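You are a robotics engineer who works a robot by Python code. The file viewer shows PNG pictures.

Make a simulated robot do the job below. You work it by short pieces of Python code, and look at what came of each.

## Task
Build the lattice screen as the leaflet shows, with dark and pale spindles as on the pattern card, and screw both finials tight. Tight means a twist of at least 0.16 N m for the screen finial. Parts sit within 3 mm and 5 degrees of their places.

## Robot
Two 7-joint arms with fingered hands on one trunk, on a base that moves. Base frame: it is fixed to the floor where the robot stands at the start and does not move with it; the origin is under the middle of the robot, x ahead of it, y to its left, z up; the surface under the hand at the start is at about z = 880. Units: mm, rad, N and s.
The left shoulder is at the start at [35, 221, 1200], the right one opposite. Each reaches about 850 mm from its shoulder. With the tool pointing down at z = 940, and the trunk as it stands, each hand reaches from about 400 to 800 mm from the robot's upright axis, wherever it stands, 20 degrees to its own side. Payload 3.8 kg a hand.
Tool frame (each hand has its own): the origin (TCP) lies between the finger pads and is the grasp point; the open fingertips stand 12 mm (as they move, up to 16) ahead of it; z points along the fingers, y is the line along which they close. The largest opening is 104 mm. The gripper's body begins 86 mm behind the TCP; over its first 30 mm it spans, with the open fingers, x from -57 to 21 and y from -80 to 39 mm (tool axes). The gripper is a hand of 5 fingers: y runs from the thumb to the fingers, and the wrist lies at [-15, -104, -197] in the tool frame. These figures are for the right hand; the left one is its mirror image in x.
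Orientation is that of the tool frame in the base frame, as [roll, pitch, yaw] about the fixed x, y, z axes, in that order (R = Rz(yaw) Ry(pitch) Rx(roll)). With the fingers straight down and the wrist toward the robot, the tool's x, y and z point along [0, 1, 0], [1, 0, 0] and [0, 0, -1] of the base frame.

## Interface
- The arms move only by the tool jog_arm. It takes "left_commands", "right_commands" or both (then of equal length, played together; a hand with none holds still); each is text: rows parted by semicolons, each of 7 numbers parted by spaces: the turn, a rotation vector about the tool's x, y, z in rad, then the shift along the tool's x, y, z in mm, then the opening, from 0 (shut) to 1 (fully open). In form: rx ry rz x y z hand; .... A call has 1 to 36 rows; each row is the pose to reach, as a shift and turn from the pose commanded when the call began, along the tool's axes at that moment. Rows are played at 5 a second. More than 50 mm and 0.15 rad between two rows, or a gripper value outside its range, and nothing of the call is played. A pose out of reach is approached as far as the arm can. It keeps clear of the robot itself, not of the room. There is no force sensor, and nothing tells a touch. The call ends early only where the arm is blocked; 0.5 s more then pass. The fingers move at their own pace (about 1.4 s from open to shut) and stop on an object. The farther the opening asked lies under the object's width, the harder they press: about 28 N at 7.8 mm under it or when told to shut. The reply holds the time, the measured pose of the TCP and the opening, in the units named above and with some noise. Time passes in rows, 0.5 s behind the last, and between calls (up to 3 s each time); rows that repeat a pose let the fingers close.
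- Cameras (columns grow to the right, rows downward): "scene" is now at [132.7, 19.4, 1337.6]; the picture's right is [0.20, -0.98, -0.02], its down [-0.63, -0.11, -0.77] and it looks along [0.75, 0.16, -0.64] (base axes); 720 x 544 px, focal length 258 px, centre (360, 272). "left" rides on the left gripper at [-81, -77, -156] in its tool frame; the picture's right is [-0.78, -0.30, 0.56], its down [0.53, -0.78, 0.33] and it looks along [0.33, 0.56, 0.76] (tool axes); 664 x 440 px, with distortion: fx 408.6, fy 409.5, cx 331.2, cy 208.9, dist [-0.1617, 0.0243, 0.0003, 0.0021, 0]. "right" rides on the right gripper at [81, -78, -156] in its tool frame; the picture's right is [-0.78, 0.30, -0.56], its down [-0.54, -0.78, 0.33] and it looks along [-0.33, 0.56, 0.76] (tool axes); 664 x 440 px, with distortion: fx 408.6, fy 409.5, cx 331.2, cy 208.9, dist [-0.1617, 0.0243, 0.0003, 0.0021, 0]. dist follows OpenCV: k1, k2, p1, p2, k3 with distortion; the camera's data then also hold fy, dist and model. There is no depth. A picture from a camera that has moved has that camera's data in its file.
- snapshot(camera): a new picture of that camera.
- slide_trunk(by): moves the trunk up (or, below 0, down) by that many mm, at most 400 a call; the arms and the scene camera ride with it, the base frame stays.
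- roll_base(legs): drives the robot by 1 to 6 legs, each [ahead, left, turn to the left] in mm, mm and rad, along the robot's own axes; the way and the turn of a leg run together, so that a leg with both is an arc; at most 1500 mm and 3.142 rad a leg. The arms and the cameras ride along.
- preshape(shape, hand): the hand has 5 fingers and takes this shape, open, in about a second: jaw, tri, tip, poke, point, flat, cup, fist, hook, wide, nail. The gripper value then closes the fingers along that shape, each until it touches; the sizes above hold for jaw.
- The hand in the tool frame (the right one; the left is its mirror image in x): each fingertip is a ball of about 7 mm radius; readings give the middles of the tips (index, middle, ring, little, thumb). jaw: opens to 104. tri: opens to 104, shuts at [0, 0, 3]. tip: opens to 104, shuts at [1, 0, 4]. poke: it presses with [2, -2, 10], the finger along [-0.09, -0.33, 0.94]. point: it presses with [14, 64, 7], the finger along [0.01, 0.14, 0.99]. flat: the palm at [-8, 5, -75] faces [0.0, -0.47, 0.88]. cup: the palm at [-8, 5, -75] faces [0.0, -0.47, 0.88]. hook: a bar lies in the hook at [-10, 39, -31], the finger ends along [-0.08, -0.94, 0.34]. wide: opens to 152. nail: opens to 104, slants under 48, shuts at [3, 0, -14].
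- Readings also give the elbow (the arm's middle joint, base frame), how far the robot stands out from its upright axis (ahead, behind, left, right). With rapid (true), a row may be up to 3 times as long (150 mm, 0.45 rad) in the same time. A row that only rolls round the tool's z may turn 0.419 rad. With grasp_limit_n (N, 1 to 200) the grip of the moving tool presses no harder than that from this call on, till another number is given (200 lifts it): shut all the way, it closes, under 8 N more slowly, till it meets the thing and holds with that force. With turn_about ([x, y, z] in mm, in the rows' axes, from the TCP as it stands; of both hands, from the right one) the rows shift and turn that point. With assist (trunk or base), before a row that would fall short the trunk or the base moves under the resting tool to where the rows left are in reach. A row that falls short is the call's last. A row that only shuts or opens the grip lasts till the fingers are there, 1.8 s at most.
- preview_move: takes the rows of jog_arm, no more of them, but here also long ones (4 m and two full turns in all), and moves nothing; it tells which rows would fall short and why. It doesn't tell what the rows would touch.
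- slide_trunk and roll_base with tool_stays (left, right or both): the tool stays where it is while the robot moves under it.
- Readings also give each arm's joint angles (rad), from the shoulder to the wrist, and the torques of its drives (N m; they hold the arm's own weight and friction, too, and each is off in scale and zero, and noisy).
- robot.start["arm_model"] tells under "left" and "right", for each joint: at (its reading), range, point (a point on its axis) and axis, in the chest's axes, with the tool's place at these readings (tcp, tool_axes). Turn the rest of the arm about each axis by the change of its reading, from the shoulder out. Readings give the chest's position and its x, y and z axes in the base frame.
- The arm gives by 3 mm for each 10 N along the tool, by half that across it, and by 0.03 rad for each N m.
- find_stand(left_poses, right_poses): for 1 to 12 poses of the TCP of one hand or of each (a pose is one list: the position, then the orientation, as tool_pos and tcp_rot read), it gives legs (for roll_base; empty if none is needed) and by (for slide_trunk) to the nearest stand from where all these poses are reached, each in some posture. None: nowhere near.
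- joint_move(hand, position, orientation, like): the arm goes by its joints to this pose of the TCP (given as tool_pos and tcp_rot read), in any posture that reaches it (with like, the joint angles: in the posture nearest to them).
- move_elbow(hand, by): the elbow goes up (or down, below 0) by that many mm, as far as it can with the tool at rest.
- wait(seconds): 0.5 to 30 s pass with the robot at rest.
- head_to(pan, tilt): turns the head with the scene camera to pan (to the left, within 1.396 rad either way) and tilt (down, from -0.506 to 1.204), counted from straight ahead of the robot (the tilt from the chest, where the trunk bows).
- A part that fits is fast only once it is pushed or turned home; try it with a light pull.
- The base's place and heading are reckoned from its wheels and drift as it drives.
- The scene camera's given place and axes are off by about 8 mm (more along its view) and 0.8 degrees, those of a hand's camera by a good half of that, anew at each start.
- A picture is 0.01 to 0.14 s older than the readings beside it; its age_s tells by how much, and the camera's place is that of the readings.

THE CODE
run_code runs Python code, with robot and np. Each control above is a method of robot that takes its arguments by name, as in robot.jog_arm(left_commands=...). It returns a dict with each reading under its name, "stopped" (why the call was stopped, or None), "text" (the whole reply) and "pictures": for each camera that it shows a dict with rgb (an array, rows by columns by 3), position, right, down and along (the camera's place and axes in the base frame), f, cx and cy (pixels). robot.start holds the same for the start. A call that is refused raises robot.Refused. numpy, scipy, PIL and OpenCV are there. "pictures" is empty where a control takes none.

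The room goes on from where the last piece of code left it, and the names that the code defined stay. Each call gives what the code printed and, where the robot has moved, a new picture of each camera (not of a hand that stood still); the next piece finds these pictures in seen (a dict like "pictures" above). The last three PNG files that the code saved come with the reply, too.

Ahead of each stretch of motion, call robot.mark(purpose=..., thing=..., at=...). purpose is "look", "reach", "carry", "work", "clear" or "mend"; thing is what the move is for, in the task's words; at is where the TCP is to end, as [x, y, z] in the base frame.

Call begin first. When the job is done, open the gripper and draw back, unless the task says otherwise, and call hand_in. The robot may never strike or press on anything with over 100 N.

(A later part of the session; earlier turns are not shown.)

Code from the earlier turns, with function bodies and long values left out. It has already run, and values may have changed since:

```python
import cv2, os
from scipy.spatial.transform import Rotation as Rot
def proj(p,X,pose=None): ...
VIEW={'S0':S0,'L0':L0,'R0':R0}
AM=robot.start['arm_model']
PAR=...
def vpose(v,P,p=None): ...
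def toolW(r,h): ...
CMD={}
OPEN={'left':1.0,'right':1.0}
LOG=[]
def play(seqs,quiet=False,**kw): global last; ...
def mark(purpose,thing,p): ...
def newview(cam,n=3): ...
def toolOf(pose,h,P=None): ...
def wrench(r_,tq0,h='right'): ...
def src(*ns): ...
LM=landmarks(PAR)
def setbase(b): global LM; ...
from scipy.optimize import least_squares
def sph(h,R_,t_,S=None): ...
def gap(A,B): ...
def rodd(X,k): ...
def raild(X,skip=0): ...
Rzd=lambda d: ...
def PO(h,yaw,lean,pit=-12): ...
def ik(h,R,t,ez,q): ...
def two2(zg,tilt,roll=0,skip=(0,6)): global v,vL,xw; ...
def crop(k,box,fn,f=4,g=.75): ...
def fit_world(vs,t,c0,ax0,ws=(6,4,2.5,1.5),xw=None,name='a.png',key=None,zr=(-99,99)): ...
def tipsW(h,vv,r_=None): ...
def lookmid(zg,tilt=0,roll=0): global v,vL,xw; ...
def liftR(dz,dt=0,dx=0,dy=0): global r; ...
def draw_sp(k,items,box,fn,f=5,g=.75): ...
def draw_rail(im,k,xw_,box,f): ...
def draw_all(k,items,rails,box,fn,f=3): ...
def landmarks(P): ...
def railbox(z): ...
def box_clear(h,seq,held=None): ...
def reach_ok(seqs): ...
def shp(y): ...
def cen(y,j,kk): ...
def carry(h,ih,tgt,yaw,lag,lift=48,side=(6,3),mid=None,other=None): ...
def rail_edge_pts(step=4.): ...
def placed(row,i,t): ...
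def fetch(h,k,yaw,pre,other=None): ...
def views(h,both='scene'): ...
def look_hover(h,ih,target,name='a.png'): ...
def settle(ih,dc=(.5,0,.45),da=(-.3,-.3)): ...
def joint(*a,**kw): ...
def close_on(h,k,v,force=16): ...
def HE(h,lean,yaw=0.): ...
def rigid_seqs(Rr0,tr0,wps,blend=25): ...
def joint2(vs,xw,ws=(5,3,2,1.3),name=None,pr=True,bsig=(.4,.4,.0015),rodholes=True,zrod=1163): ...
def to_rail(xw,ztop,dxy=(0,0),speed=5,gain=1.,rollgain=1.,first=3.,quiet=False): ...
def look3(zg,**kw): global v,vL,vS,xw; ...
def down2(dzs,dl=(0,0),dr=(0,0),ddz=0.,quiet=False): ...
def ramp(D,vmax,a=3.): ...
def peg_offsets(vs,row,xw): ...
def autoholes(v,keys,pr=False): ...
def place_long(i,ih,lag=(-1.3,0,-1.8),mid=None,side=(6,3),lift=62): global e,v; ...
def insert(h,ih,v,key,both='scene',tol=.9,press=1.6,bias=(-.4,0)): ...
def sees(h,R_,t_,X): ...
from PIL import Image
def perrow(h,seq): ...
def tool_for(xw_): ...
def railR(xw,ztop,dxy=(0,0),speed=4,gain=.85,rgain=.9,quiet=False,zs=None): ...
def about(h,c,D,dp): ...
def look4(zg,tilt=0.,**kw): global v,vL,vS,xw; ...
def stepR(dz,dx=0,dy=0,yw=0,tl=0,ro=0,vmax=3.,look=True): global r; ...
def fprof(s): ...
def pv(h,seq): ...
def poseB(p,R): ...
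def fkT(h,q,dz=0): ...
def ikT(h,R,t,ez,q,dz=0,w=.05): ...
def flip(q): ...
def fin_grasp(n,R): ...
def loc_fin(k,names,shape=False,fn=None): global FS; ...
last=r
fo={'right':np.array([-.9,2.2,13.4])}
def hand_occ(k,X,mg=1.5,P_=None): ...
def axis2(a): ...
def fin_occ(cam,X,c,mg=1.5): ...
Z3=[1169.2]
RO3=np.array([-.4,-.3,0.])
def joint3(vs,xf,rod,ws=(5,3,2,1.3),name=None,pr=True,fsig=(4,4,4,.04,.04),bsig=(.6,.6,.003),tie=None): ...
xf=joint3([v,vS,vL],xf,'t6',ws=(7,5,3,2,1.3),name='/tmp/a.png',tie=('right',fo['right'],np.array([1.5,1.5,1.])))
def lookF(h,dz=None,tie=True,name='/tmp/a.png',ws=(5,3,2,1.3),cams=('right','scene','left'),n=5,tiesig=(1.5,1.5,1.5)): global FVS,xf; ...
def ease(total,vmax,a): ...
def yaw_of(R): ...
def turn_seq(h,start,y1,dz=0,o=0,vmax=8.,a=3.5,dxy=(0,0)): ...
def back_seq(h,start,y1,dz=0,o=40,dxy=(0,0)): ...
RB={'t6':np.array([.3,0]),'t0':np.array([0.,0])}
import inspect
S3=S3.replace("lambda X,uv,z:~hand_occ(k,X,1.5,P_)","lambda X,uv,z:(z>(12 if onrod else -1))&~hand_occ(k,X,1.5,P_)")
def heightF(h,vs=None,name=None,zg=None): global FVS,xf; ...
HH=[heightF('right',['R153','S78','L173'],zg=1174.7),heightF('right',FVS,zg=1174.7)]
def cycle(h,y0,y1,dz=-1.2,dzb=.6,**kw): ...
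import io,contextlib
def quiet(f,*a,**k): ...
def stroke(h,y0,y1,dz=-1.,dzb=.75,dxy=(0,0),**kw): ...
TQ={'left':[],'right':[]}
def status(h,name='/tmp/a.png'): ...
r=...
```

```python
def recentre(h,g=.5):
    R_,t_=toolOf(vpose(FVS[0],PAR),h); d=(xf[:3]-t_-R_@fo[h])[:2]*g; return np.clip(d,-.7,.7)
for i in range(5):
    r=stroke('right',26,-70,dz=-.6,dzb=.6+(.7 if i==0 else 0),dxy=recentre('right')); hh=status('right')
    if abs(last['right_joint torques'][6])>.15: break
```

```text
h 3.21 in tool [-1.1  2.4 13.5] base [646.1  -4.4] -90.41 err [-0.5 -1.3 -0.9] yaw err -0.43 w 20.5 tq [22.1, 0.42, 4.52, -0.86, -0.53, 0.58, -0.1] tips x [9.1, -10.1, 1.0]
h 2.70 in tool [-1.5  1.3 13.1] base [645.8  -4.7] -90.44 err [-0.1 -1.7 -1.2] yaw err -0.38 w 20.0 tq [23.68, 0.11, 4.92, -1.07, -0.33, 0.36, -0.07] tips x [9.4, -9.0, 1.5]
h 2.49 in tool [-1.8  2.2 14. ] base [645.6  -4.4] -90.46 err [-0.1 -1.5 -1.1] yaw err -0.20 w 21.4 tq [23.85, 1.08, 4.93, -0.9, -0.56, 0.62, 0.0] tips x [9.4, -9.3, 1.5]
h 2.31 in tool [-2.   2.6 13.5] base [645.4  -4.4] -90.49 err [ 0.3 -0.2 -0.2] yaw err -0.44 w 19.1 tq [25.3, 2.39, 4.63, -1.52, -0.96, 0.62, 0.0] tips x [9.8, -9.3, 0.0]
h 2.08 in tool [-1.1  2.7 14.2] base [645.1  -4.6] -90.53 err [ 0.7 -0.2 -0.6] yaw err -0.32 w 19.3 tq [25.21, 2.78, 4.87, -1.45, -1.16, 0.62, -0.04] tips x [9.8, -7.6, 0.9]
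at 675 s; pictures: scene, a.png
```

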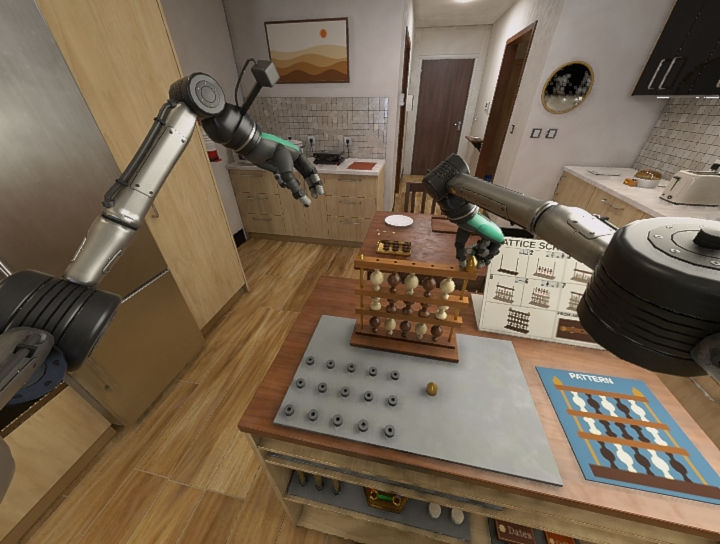

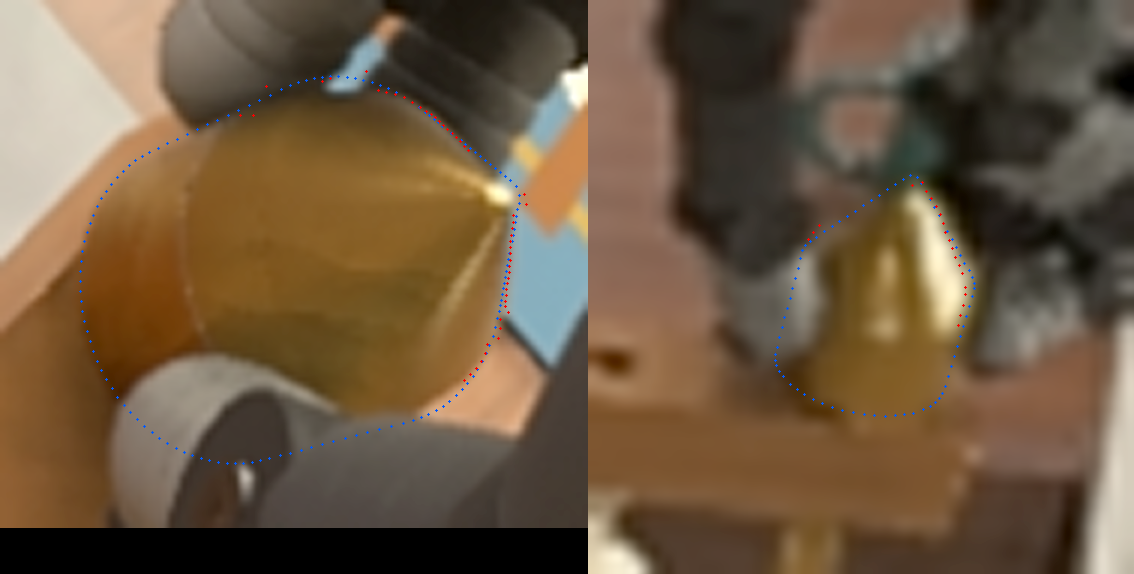

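```python
for c,rr in LOG[-13:]:
    R,t=toolW(rr,'right'); print(round(rr['clock']),'cmd c',(c['right'][1]+c['right'][0]@fo['right']).round(1),'yaw',round(yaw_of(R),1),rr['right_joint angles'],rr['right_joint torques'],rr['right_elbow'][2],rr['chest position'][2])
print(LM['t6'])
```

```text
584 cmd c [ 646.1 -132.1 1175.4] yaw 24.0 [1.515, 0.562, -1.424, 1.194, -1.791, 1.023, -2.909] [24.15, -0.43, 9.56, 0.2, -0.38, -0.67, 0.11] 1359.0 1369.0
592 cmd c [ 646.1 -132.1 1174.8] yaw 24.3 [1.536, 0.564, -1.436, 1.199, -1.778, 1.03, -2.908] [23.27, 0.86, 10.1, 0.59, -0.24, -0.81, 0.06] 1358.3 1362.7
599 cmd c [ 646.1 -132.1 1174.5] yaw 24.1 [1.548, 0.56, -1.459, 1.19, -1.763, 1.025, -2.909] [23.3, 1.05, 10.03, -0.13, -0.47, -0.72, 0.09] 1356.7 1362.7
607 cmd c [ 646.1 -132.1 1174.2] yaw 23.6 [1.567, 0.56, -1.47, 1.192, -1.759, 1.028, -2.897] [23.85, -0.15, 9.8, -0.13, -0.47, -0.78, 0.04] 1356.3 1355.6
611 cmd c [ 646.1 -132.1 1173.2] yaw -70.4 [1.639, -0.052, -1.634, 0.492, -2.122, 1.705, -1.428] [22.14, -2.22, 5.32, -0.45, -0.12, 0.22, 0.02] 1375.5 1355.9
620 cmd c [ 646.1 -132.1 1172.9] yaw -70.1 [1.642, -0.056, -1.653, 0.485, -2.1, 1.696, -1.431] [24.0, -1.48, 5.29, -0.47, -0.53, -0.18, -0.01] 1375.3 1355.9
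627 cmd c [ 646.1 -132.1 1172.7] yaw -70.2 [1.648, -0.058, -1.67, 0.483, -2.082, 1.696, -1.431] [23.39, -0.58, 5.0, -1.26, -0.5, 0.42, -0.05] 1373.9 1355.5
635 cmd c [ 646.1 -132.1 1172.4] yaw -70.5 [1.649, -0.063, -1.662, 0.476, -2.089, 1.703, -1.435] [24.51, -0.11, 4.86, -1.03, -0.66, 0.42, 0.01] 1372.5 1354.0
643 cmd c [ 645.5 -132.1 1173.1] yaw -70.4 [1.656, -0.045, -1.672, 0.506, -2.075, 1.705, -1.419] [22.1, 0.42, 4.52, -0.86, -0.53, 0.58, -0.1] 1375.6 1354.0
651 cmd c [ 645.4 -132.2 1173.1] yaw -70.4 [1.658, -0.051, -1.688, 0.499, -2.065, 1.702, -1.421] [23.68, 0.11, 4.92, -1.07, -0.33, 0.36, -0.07] 1374.3 1354.0
659 cmd c [ 644.9 -131.9 1173.1] yaw -70.2 [1.663, -0.035, -1.695, 0.531, -2.053, 1.702, -1.407] [23.85, 1.08, 4.93, -0.9, -0.56, 0.62, 0.0] 1376.1 1354.0
667 cmd c [ 644.3 -132.1 1173.1] yaw -70.4 [1.663, -0.047, -1.7, 0.506, -2.044, 1.7, -1.417] [25.3, 2.39, 4.63, -1.52, -0.96, 0.62, 0.0] 1375.5 1353.5
675 cmd c [ 643.8 -132.5 1173.1] yaw -70.3 [1.667, -0.035, -1.709, 0.532, -2.035, 1.703, -1.405] [25.21, 2.78, 4.87, -1.45, -1.16, 0.62, -0.04] 1377.1 1353.5
[ 643.93 -132.49 1181.38]
at 675 s; pictures: none, as the robot has not moved
```

```python
def gfeat(h,rr):
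    m=AM[h]; q=rr[h+'_joint angles']; R=np.eye(3); t=np.zeros(3); pts=[];axs=[];Rs=[]
    for i in range(7):
        a=np.array(m['axis'][i]);a=a/np.linalg.norm(a);p=np.array(m['point'][i]); pts.append((R@p+t)/1000);axs.append(R@a)
        Ri=Rot.from_rotvec(a*(q[i]-m['at'][i])).as_matrix(); t=R@(p-Ri@p)+t; R=R@Ri; Rs.append(R)
    g=np.array(rr['chest axes'])@np.array([0,0,9.81]); F=np.zeros((7,28))
    for j in range(7):
        for i in range(j,7):
            F[j,4*i]=axs[j]@np.cross(pts[i]-pts[j],g); F[j,4*i+1:4*i+4]=[axs[j]@np.cross(Rs[i][:,k],g)*.1 for k in range(3)]
    return F
GM={}
for h in('left','right'):
    seen_=set(); D=[]
    for c,rr in LOG:
        key=tuple(np.round(rr[h+'_joint angles'],1))
        if key in seen_: continue
        seen_.add(key); D.append((gfeat(h,rr),np.array(rr[h+'_joint torques'])))
    Fm=np.array([d[0] for d in D]); T=np.array([d[1] for d in D]); sg=np.array([.9,.9,.5,.5,.2,.15,.05])
    f=lambda x:np.r_[(((Fm@x[:28])*(1+x[28:35])+x[35:42]-T)/sg).ravel(),x[:28]/5,x[28:35]/.05,x[35:42]/sg]
    x=least_squares(f,np.zeros(42),loss='soft_l1').x; x=least_squares(f,x,loss='cauchy').x; GM[h]=x
    res=(Fm@x[:28])*(1+x[28:35])+x[35:42]-T; print(h,len(D),'mad',1.48*np.median(abs(res),0),'scale',x[28:35],'zero',x[35:42])
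def gtq(h,rr): x=GM[h]; return (gfeat(h,rr)@x[:28])*(1+x[28:35])+x[35:42]
for c,rr in LOG[-17:]:
    print(round(rr['clock']),round(yaw_of(c['right'][0])),(np.array(rr['right_joint torques'])-gtq('right',rr)).round(2),end=' '); o,tx=quiet(wrench,rr,gtq('right',rr)); print(tx.split('sd')[0][12:])
```

```text
left 99 mad [0.46 0.59 0.36 0.38 0.12 0.1  0.06] scale [ 0.01 -0.02  0.02 -0.   -0.01 -0.    0.  ] zero [ 0.05  0.19  0.21 -0.84  0.08 -0.03 -0.03]
right 94 mad [1.18 0.98 0.6  0.41 0.17 0.16 0.08] scale [ 0.02  0.    0.01 -0.07 -0.   -0.   -0.  ] zero [-0.07  0.23  0.04 -0.43 -0.   -0.03  0.12]
575 24 [ 0.24  0.97 -0.11 -0.11 -0.02  0.    0.02] F [-0.25 -0.81  0.11] M [ 0.11 -0.05 -0.01] 
576 24 [ 0.55  0.06  0.18  0.46 -0.01 -0.07  0.05] F [-0.6   0.37  0.73] M [-0.05 -0.08 -0.09] 
577 24 [-1.75 -2.31 -0.61 -0.07  0.2  -0.02 -0.01] F [ 1.71  2.28 -2.69] M [-0.11  0.17  0.04] 
581 -66 [-2.65 -0.96 -0.4   0.01  0.65  0.18 -0.09] F [-1.17  0.65 -3.89] M [-0.03  0.03 -0.02] 
584 24 [ 1.11 -0.87 -0.38 -0.05 -0.02  0.12  0.07] F [-0.12  0.57  0.41] M [-0.19  0.09 -0.15] 
592 24 [ 0.22  0.49  0.13  0.45  0.12 -0.02  0.01] F [-1.1  -0.11  0.52] M [ 0.08 -0.09  0.01] 
599 24 [ 0.18  0.73  0.09 -0.16 -0.11  0.07  0.04] F [-0.34 -0.79  0.44] M [ 0.03 -0.03 -0.07] 
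607 24 [ 0.71 -0.41 -0.15 -0.06 -0.09  0.01 -0.01] F [0.25 0.23 0.32] M [-0.12  0.02 -0.05] 
611 -70 [-1.93 -2.87  0.22  0.5   0.8   0.27 -0.03] F [-2.42  2.7  -2.29] M [-0.13 -0.03 -0.12] 
620 -70 [-0.07 -2.16  0.25  0.6   0.38 -0.13 -0.06] F [-0.51  2.42  0.01] M [-0.1   0.01  0.01] 
627 -70 [-0.68 -1.31 -0.   -0.07  0.41  0.47 -0.1 ] F [-2.54  0.62 -0.39] M [-0.02  0.04 -0.03] 
635 -70 [ 0.46 -0.84 -0.1   0.11  0.25  0.47 -0.04] F [-2.59  0.57  1.07] M [-0.02 -0.01 -0.06] 
643 -70 [-2.01 -0.34 -0.63  0.36  0.38  0.63 -0.15] F [-3.05 -0.22 -2.61] M [-0.16 -0.05  0.01] 
651 -70 [-0.41 -0.67 -0.16  0.25  0.59  0.41 -0.12] F [-2.52  0.57 -0.51] M [0.09 0.05 0.01] 
659 -70 [-0.28  0.28 -0.35  0.47  0.35  0.66 -0.05] F [-3.48 -0.2  -0.16] M [ 0.   -0.07 -0.05] 
667 -70 [ 1.19  1.58 -0.49 -0.12 -0.05  0.66 -0.05] F [-2.75 -1.77  1.83] M [ 0.11 -0.02 -0.01] 
675 -70 [ 1.08  1.96 -0.4   0.01 -0.25  0.66 -0.09] F [-2.57 -2.13  1.89] M [ 0.04 -0.04  0.05]
at 675 s; pictures: none, as the robot has not moved
```

```python
def stroke(h,y0,y1,dz=-1.,dzb=.75,dxy=(0,0),dend=(0,0),**kw):
    s=back_seq(h,CMD[h],y0,dz=dzb,dxy=np.array(dxy)-DE[h]) if OPEN[h]==0 else []
    R0,t0=(s[-1][1],s[-1][0]) if s else CMD[h]; DE[h]=np.array(dend,float)
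    s=s+[(t0,R0,0)]+turn_seq(h,(R0,t0),y1,dz=dz,dxy=dend)
    if len(s)>36:
        i=[j for j,q in enumerate(s) if q[2]==0][0]; play({h:s[:i]},quiet=True,**kw); s=s[i:]
    return play({h:s},quiet=True,**kw)
DE={'left':np.zeros(2),'right':np.zeros(2)}
def load(h,rr=None):
    rr=rr or last; res=np.array(rr[h+'_joint torques'])-gtq(h,rr); o,tx=quiet(wrench,rr,gtq(h,rr),h); print('     res',res.round(2),tx.split('sd')[0][12:]); return res
for i in range(3):
    r=stroke('right',26,-70,dz=-.6,dzb=.4,dxy=(.6,.3) if i==0 else (0,0),dend=(.7,.2)); hh=status('right'); res=load('right')
    if res[6]>.08: break
```

```text
h 1.85 in tool [-2.6  2.2 14.5] base [644.5  -4.6] -90.56 err [-0.5  0.  -1.3] yaw err -0.09 w 20.7 tq [24.72, -0.18, 5.1, -1.61, -0.86, 0.48, 0.03] tips x [9.1, -8.1, 1.3]
     res [ 0.57 -1.01 -0.22 -0.1   0.05  0.52 -0.02] F [-2.46  0.31  1.36] M [-0.12 -0.04 -0.08] 
h 1.18 in tool [-2.1  1.9 15.1] base [645.1  -4.7] -90.58 err [ 1.5 -1.9 -1.3] yaw err -0.32 w 19.5 tq [23.61, -0.12, 4.39, -1.35, -0.56, 0.4, -0.03] tips x [9.1, -7.9, 1.3]
     res [-0.49 -0.97 -0.57  0.19  0.35  0.45 -0.08] F [-2.4   0.44 -0.7 ] M [-0.09 -0.02 -0.03] 
h -2.42 in tool [-2.8 -2.6 20.2] base [645.   -4.7] -90.88 err [ 0.5 -5.3 -0.1] yaw err -0.32 w 4.6 tq [24.09, -5.79, 6.32, 0.24, 0.4, -0.01, 0.01] tips x [10.3, -9.4, 3.1]
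     res [-0.07 -6.61  1.22  1.81  1.31  0.04 -0.04] F [-3.66  7.62  0.98] M [-0.25 -0.04 -0.14]
at 699 s; pictures: scene, right, a.png
```

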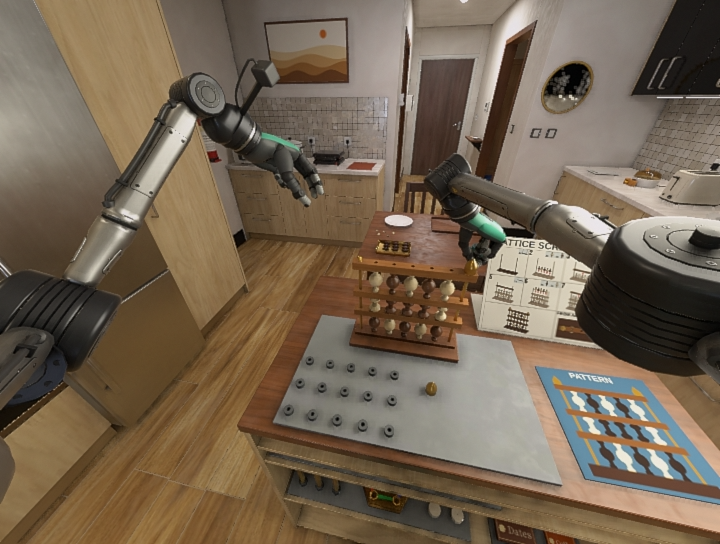

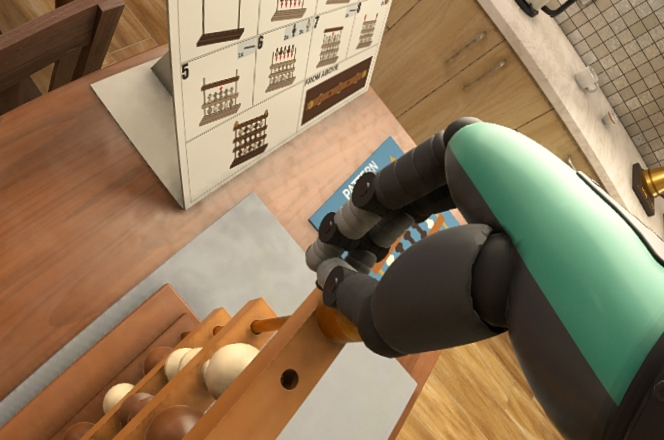

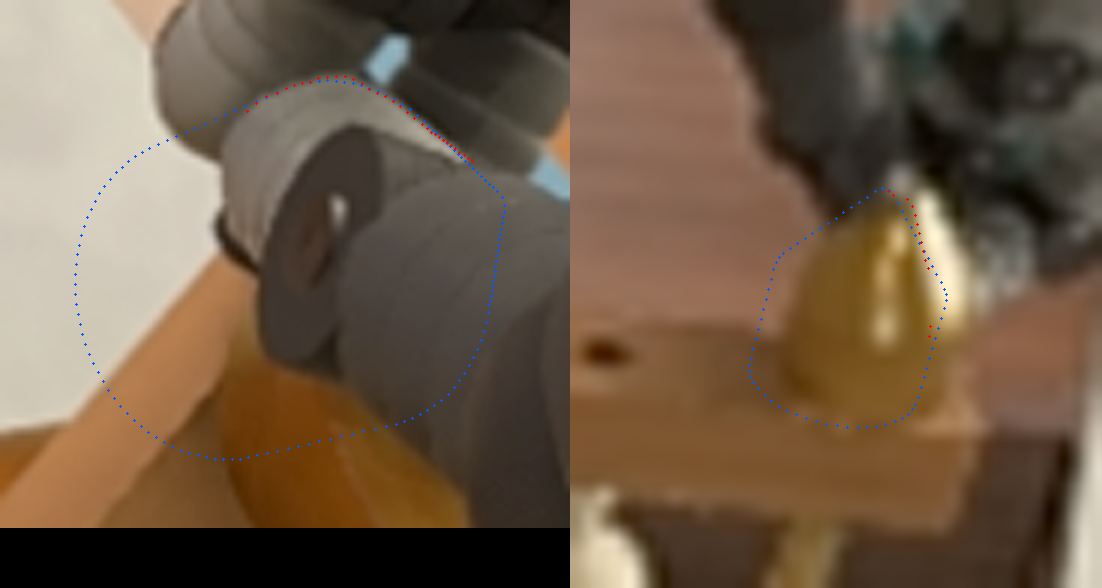

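```python
v=newview('right',6); vS=newview('scene',10); vL=newview('left',6)
crop(vS,(335,225,515,375),'/tmp/a.png',6); crop(vL,(360,120,664,400),'/tmp/b.png',3); crop(v,(100,180,450,440),'/tmp/c.png',3)
print(last['right_fingertips'])
```

```text
[[10.3, 7.5, 4.0], [-9.4, 8.2, 3.0], [-25.2, -4.3, -65.6], [-37.5, -5.8, -71.4], [3.1, -0.4, -1.3]]
at 699 s; pictures: a.png, b.png, c.png
```

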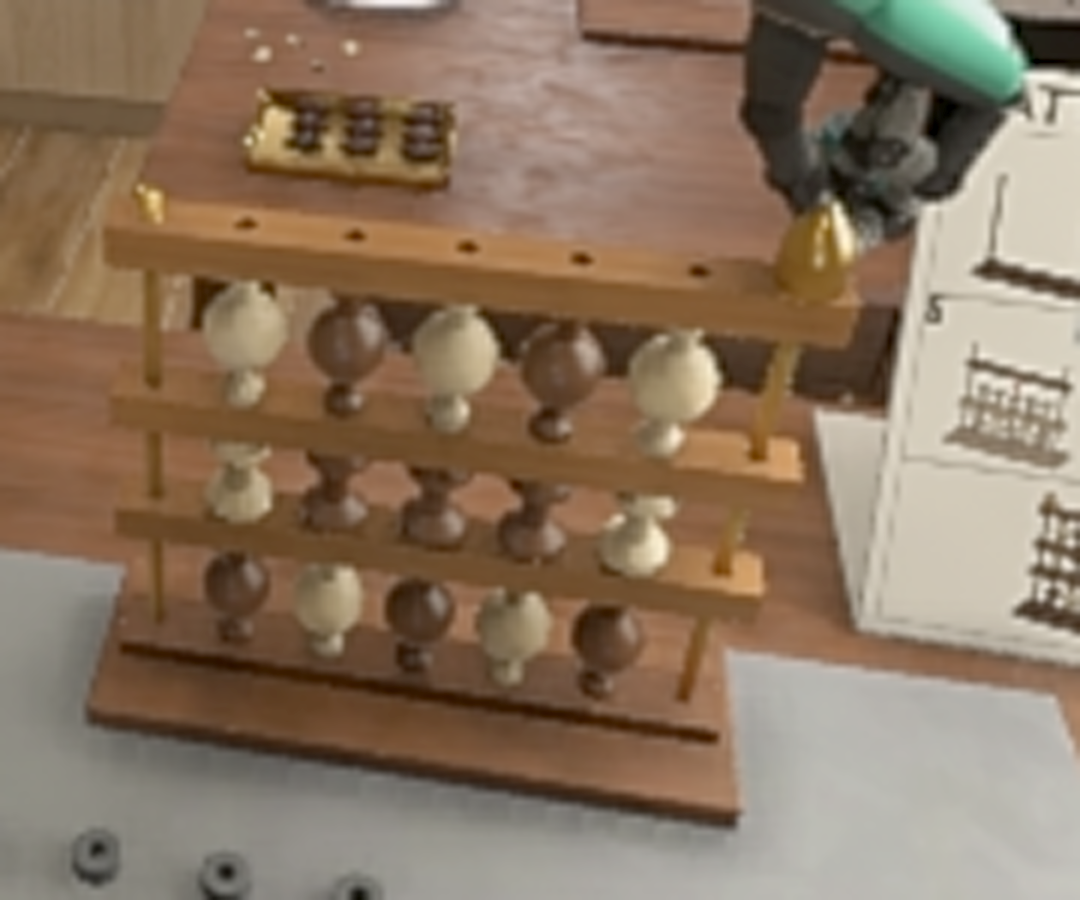

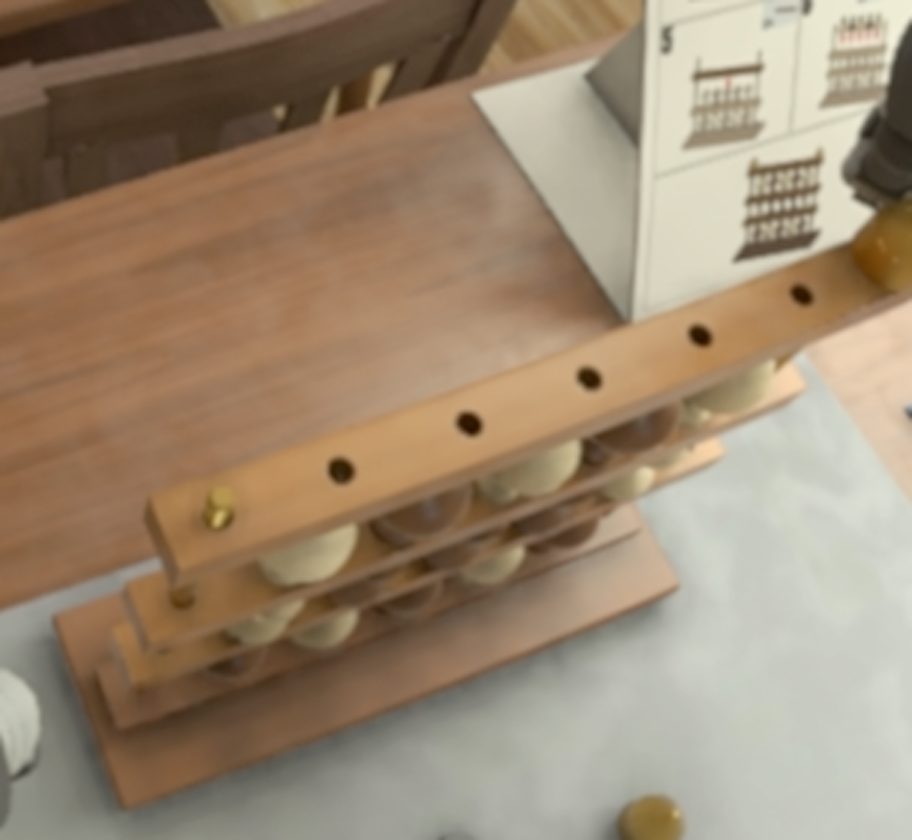

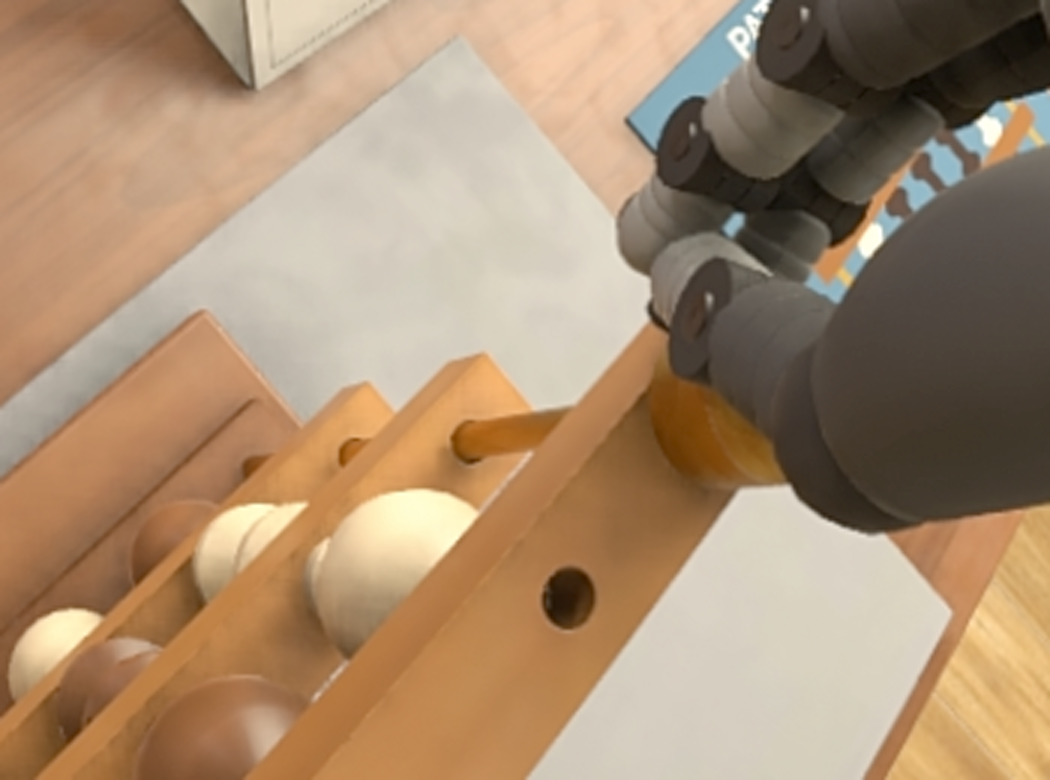

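```python
setbase(np.array([645.0,-4.7,np.radians(-90.58)])); RO3[:]=[-.4,-.2,0]
def plane_pt(k,uv,z):
    P_=vpose(k,PAR); s=least_squares(lambda x:proj(VIEW[k],np.r_[x,z],P_)[0]-uv,[630.,0.]); return s.x
for k in (v,vS,vL): PAR['v'+k]=np.zeros(6)
for i,uv in enumerate([(218,515),(341,470),(469,423),(589,378),(700,335),(801,295)]):
    print(i,plane_pt(vL,np.array(uv)/3+[360,120]-1/3,1171.).round(1),LM['b%d'%i][:2].round(1))
print('R hole5',plane_pt(v,np.array([568,598])/3+[100,180]-1/3,1171.))
print('S apex',plane_pt(vS,np.array([830,197])/6+[335,225]-.4,1209.))
R_,t_=toolW(last,'right'); print(t_, (np.array(last['right_fingertips'])[[0,1,4]]@R_.T+t_).round(1))
for nm,uv in (('front-left',(127,806)),('front-right',(679,585)),('back-left',(55,616))):
    print(nm,plane_pt(vL,np.array(uv)/3+[360,120]-1/3,900.).round(1))
```

```text
0 [629.7 122.4] [646.3 123.2]
1 [629.8  82.3] [645.9  83.3]
2 [629.5  38.4] [645.4  39.3]
3 [629.1  -5.6] [645.   -4.7]
4 [628.7 -49.7] [644.6 -48.7]
5 [628.1 -93.4] [644.1 -92.7]
R hole5 [628.49 -92.75]
S apex [ 628.55 -132.71]
[ 645.63 -134.93 1186.  ] [[ 657.8 -138.5 1182. ]
 [ 639.5 -145.8 1183. ]
 [ 648.4 -133.5 1187.3]]
front-left [597.8 146.3]
front-right [ 595.3 -162.3]
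back-left [696.6 145.6]
at 699 s; pictures: none, as the robot has not moved
```

```python
mark('mend','leaning screen',CMD['right'][1])
Rc,tc=CMD['right']
r=play({'right':[(tc,Rc,o/104) for o in (3.5,7,10.5,14,17.5,21,24.5,28,32,38)]}); load('right')
v=newview('right',6); vS=newview('scene',10); vL=newview('left',6)
for k in (v,vS,vL): PAR['v'+k]=np.zeros(6)
crop(vS,(335,225,515,375),'/tmp/a.png',6); crop(vL,(360,120,664,400),'/tmp/b.png',3); print(r['right_fingertips'])
```

```text
right at [ 644.25 -129.59 1186.6 ] err [-0.84  0.06  0.47] rot [0.11 0.29 0.14] w 38.4 q [ 1.67 -0.05 -1.72  0.51 -2.02  1.69 -1.42]
     res [ 0.84 -0.53 -0.06  0.07 -0.04 -0.02 -0.05] F [-0.14  0.46  1.18] M [-0.05  0.02  0.04] 
[[9.0, 26.3, 3.9], [-9.5, 25.4, 4.8], [-25.0, -7.0, -55.1], [-36.6, -8.3, -62.1], [0.1, -26.4, 3.3]]
at 702 s; pictures: scene, right, a.png, b.png
```

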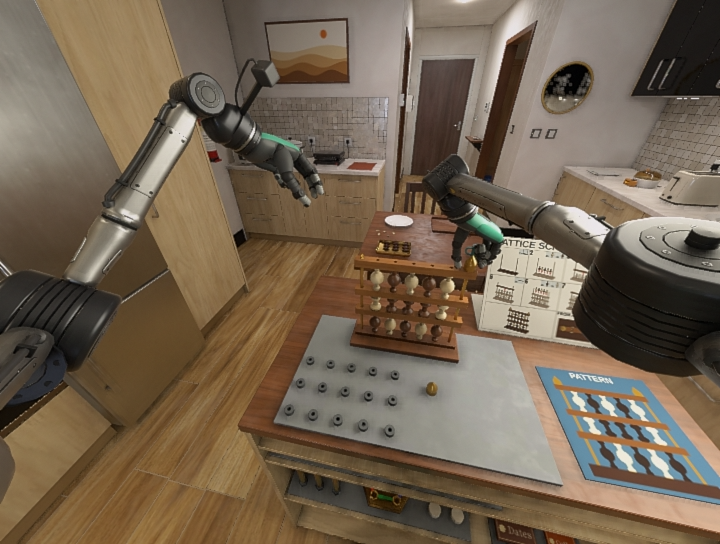

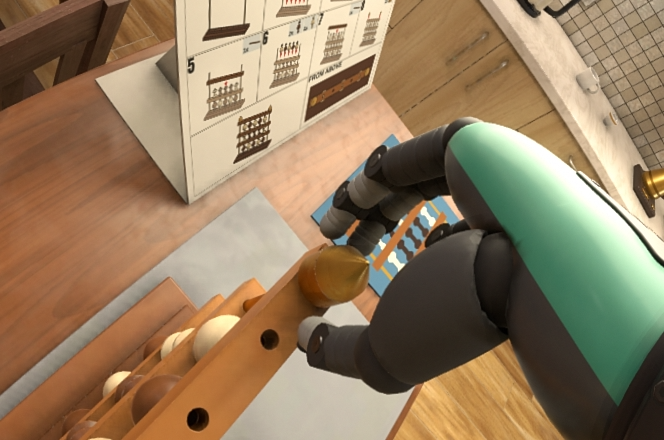

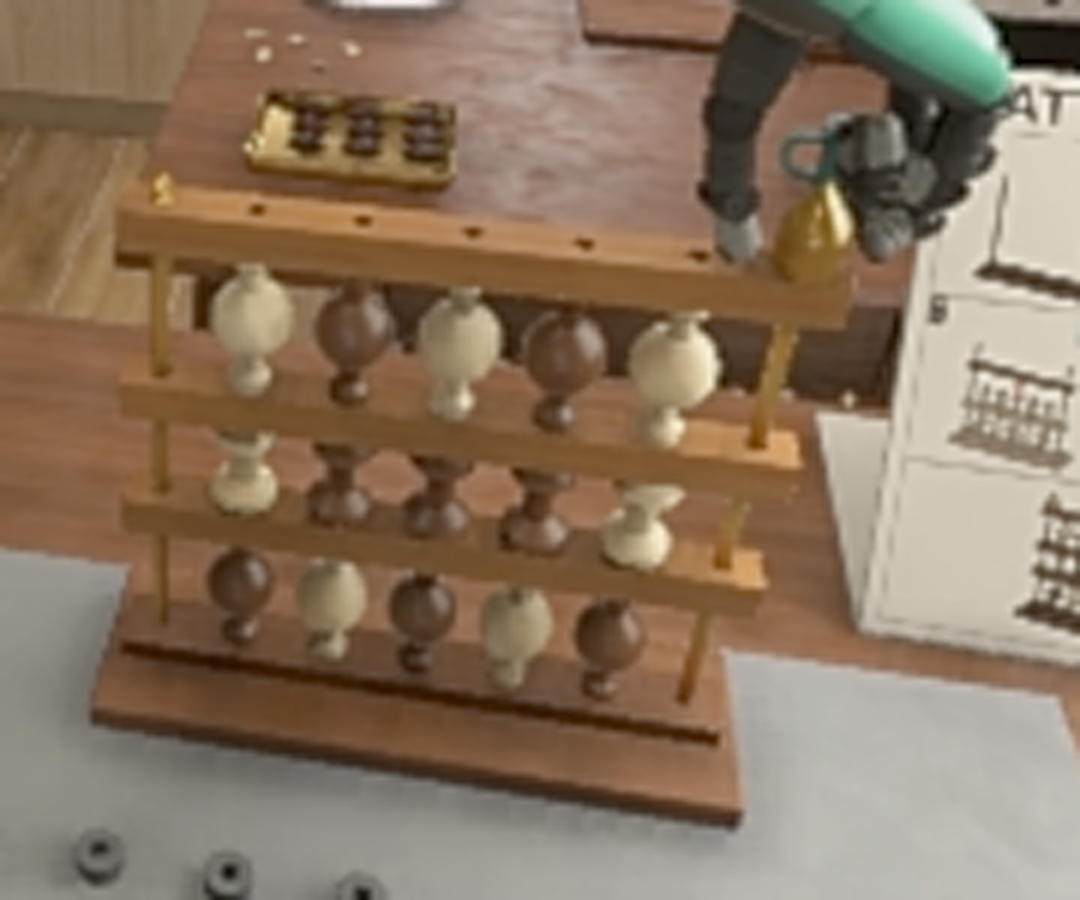

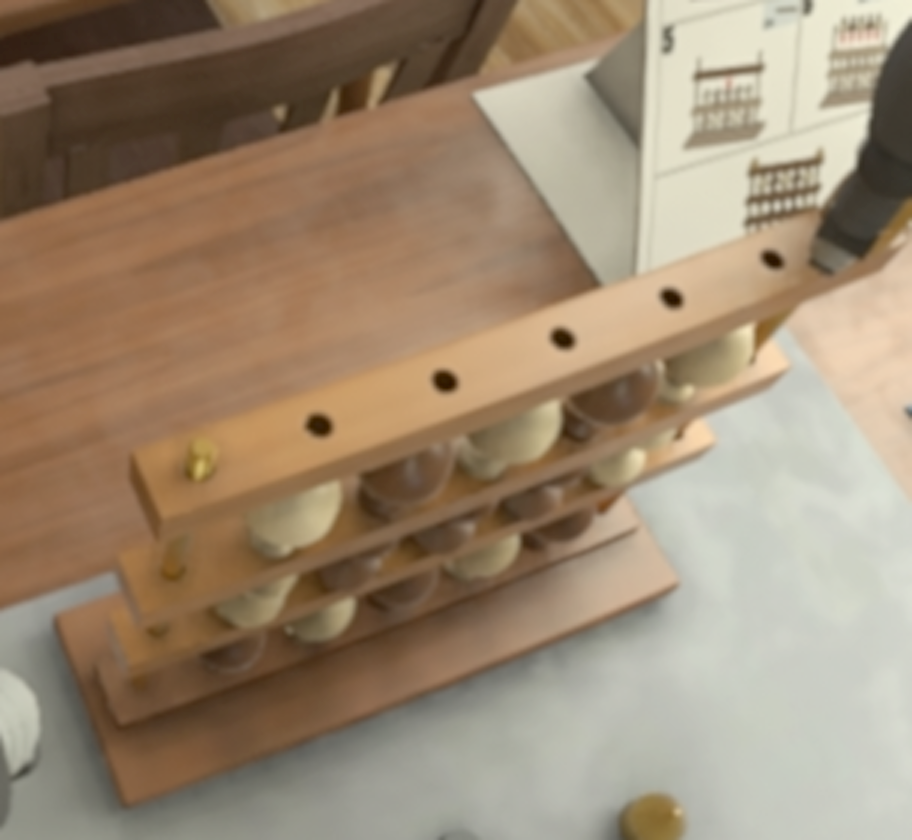

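```python
xf[2]=1169.8
hh=heightF('right',[v,vS,vL],name='/tmp/a.png'); hh=heightF('right',[v,vS,vL],name='/tmp/a.png')
crop(v,(280,220,400,340),'/tmp/b.png',8)
```

```text
finial bottom - rod top [  0.3   -0.   -11.48] over rail 0.69 tilt [-0.01  0.01] sd [0.44 0.43 0.36] [0.11 0.11]
   in tool [-0.91  3.29 15.39] tool-cmd [-1.29  0.16 -0.84] [0.03 0.34 0.1 ]
   base [645.15  -4.97] -90.66
finial bottom - rod top [  0.3  -0.  -11.5] over rail 0.68 tilt [-0.01  0.01] sd [0.44 0.42 0.36] [0.11 0.11]
   in tool [-0.98  3.32 15.42] tool-cmd [-1.23  0.06 -0.83] [0.02 0.34 0.1 ]
   base [645.21  -5.12] -90.68
at 702 s; pictures: a.png, b.png
```

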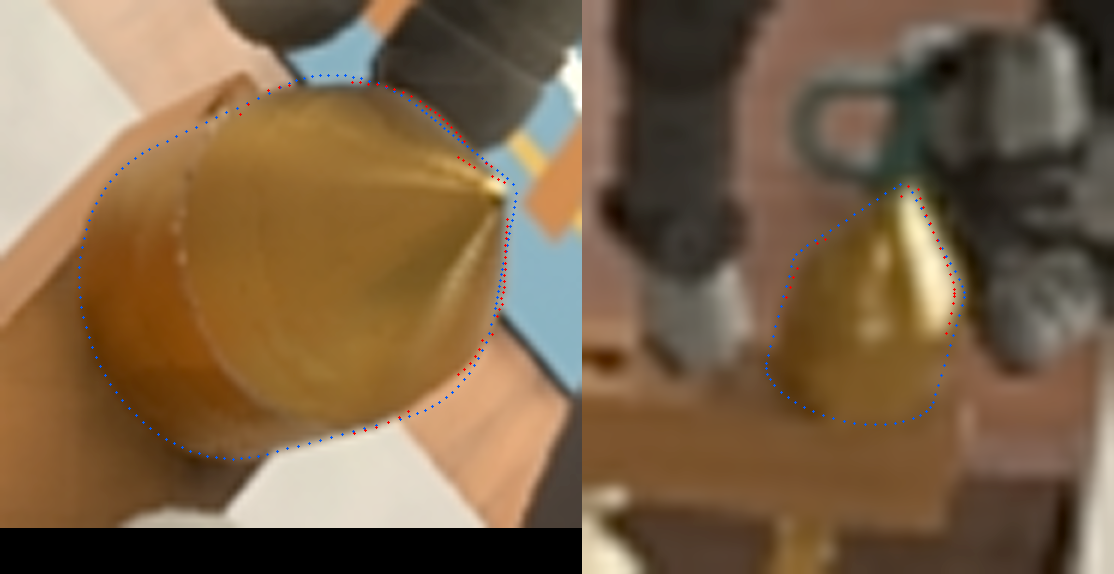

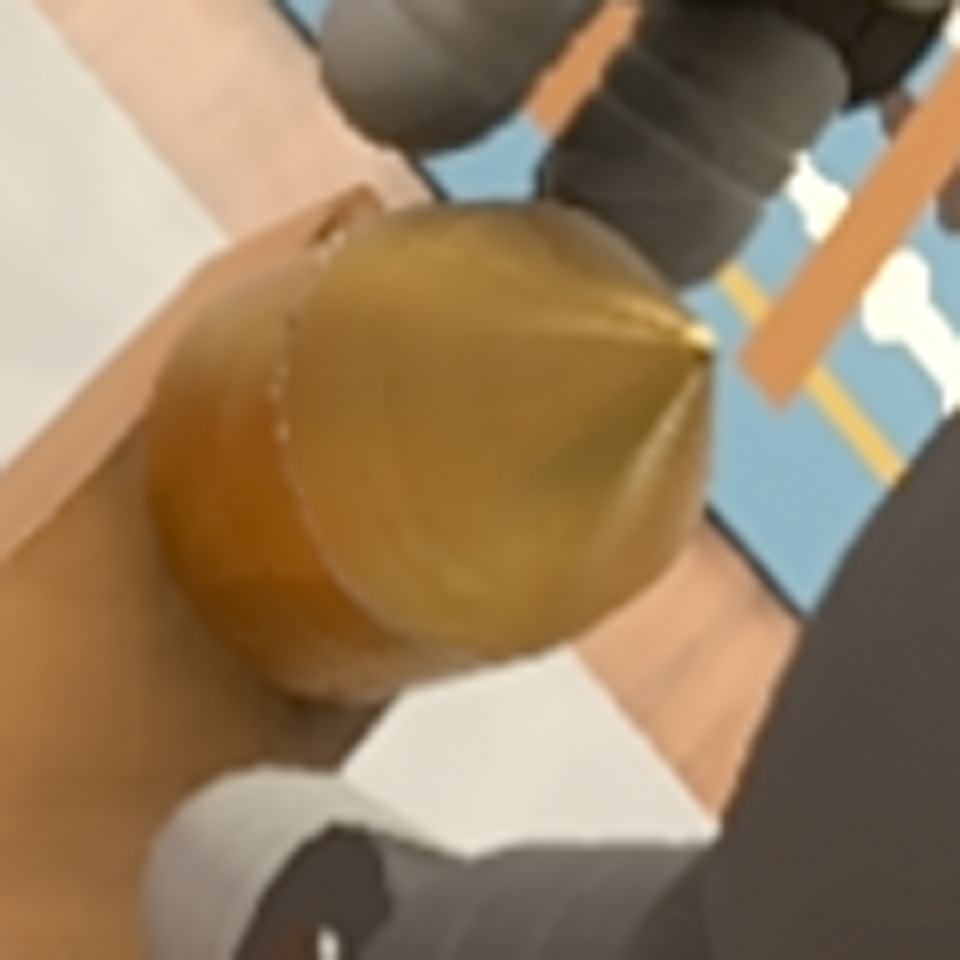

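```python
Rc,tc=CMD['right']; cc=tc+Rc@fo['right']; tgt=LM['t6'][:2]+RB['t6']+np.array([.1,-.7]); print(cc,tgt)
mark('work','first finial',np.r_[LM['t6'][:2],1185.])
s=turn_seq('right',CMD['right'],12,dz=-.3,o=38,vmax=8.5,a=4.5,dxy=tgt-cc[:2]); s[-1]=(s[-1][0],s[-1][1],33/104)
r=play({'right':s}); load('right'); hh=heightF('right',name='/tmp/a.png'); print(r['right_fingertips'])
```

```text
[ 645.14 -131.97 1172.53] [ 644.09 -133.73]
right at [ 640.93 -133.77 1185.9 ] err [-0.85 -0.32  0.07] rot [-0.01  0.03  0.13] w 31.3 q [ 1.66  0.56 -1.62  1.26 -1.83  1.02 -2.57]
     res [-0.24 -0.   -0.09 -0.05  0.1   0.   -0.01] F [ 0.02 -0.02 -0.3 ] M [0.06 0.04 0.05] 
finial bottom - rod top [  0.3  -0.  -11.7] over rail 0.47 tilt [ 0.01 -0.02] sd [0.44 0.42 0.22] [0.11 0.11]
   in tool [ 0.25  2.68 14.93] tool-cmd [-0.19 -0.79 -1.22] [-0.03 -0.06 -0.  ]
   base [645.32  -5.54] -90.65
[[8.1, 22.9, 3.7], [-8.6, 23.3, 4.3], [-25.3, -6.6, -56.1], [-36.0, -7.9, -62.1], [-0.2, -23.1, 2.9]]
at 705 s; pictures: scene, right, a.png
```

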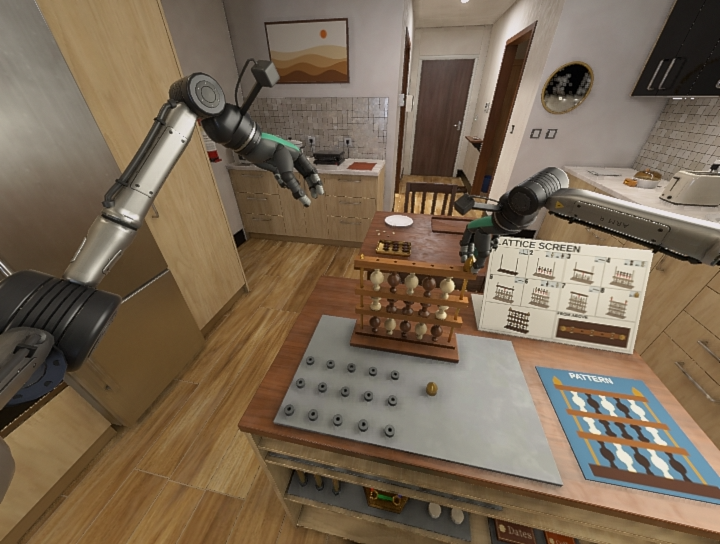

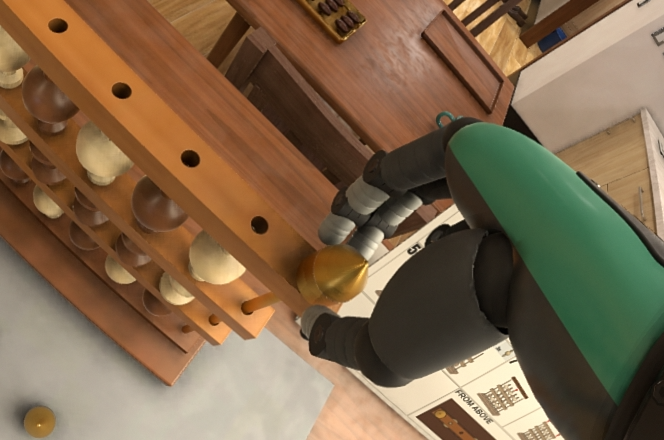

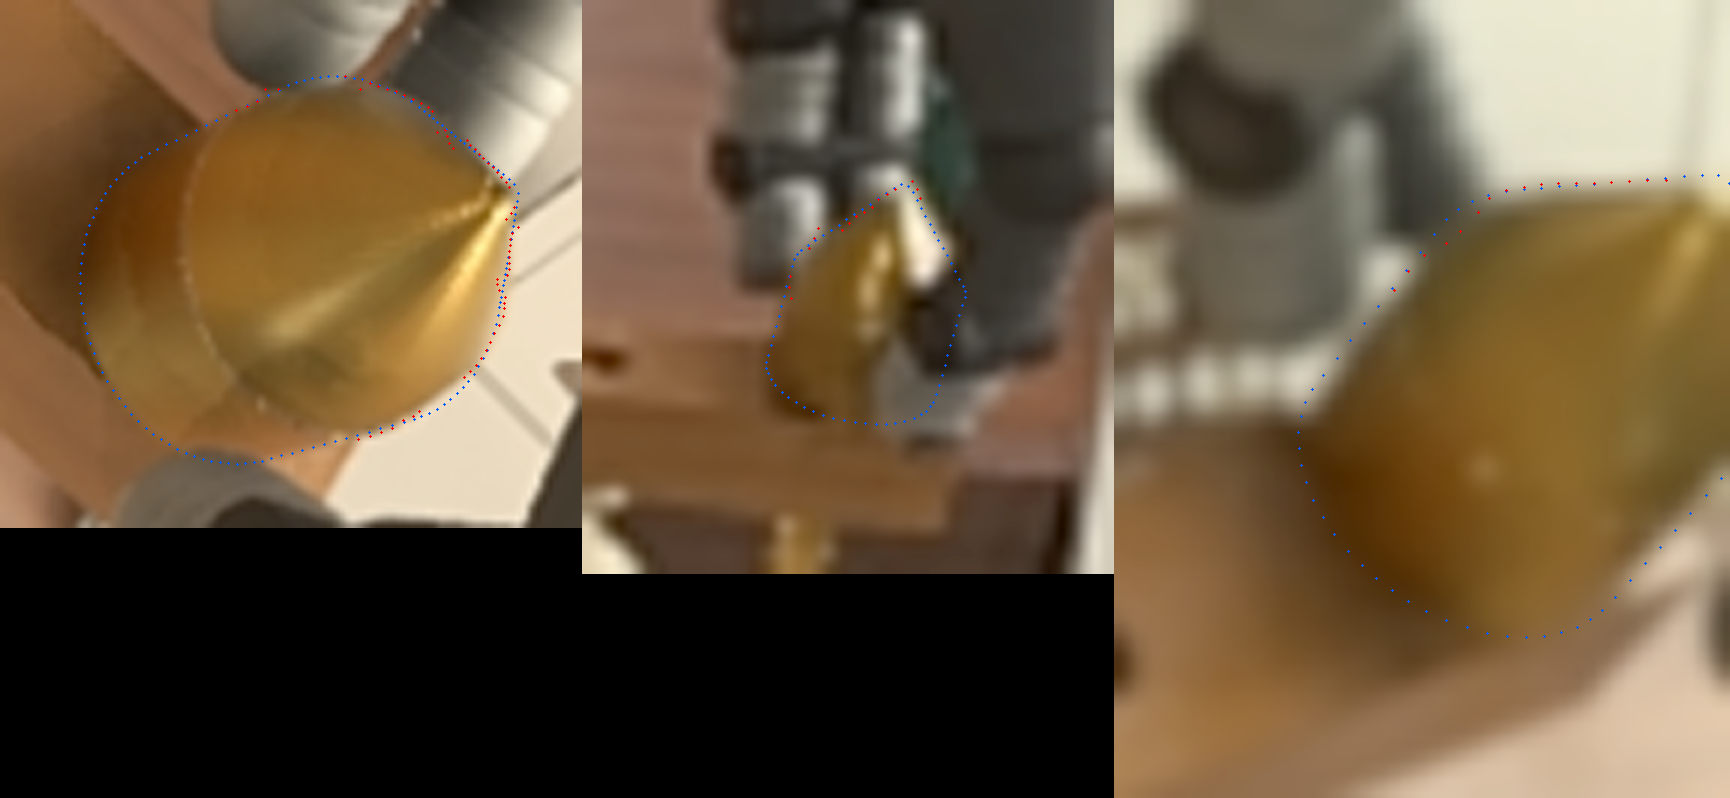

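```python
fo['right']=np.array([0.,2.4,15.])
def twist(h,deg,**kw):
    y=yaw_of(CMD[h][0]); s=turn_seq(h,CMD[h],y-deg,vmax=3.5,a=2.5)
    r=play({h:s},quiet=True,**kw); R,t=toolW(r,h); print('yaw %.0f'%(y-deg),'yaw err %.2f'%(yaw_of(R)-(y-deg)),'err',(t-CMD[h][1]).round(1),'w',r[h+'_grip_width'],np.array(r[h+'_fingertips'])[[0,1,4]].tolist()); return load(h)
Rc,tc=CMD['right']; r=play({'right':[(tc,Rc,27/104),(tc,Rc,0),(tc,Rc,0)]},quiet=True,grasp_limit_n=200); print(r['right_grip_width'],np.array(r['right_fingertips'])[[0,1,4]].tolist()); load('right')
va=newview('right',4)
res=twist('right',8); vb=newview('right',4)
Image.fromarray(np.hstack([cv2.resize(VIEW[k]['rgb'][200:350,270:420],None,fx=4,fy=4,interpolation=cv2.INTER_CUBIC) for k in(va,vb)])).save('/tmp/a.png')
```

```text
21.4 [[8.9, 18.1, 3.6], [-8.8, 17.7, 3.7], [0.7, -15.5, 2.2]]
     res [0.17 0.34 0.37 0.34 0.04 0.02 0.03] F [-1.14 -0.12  0.82] M [ 0.03 -0.07 -0.03] 
yaw 4 yaw err -0.06 err [-1.5  0.5 -0.9] w 18.8 [[8.6, 17.1, 2.7], [-8.4, 17.9, 3.8], [-2.3, -15.2, 2.3]]
     res [ 0.95  0.65 -0.24  0.2   0.12  0.2  -0.01] F [-1.85 -0.87  0.89] M [ 0.07 -0.04  0.01]
at 708 s; pictures: scene, right, a.png
```

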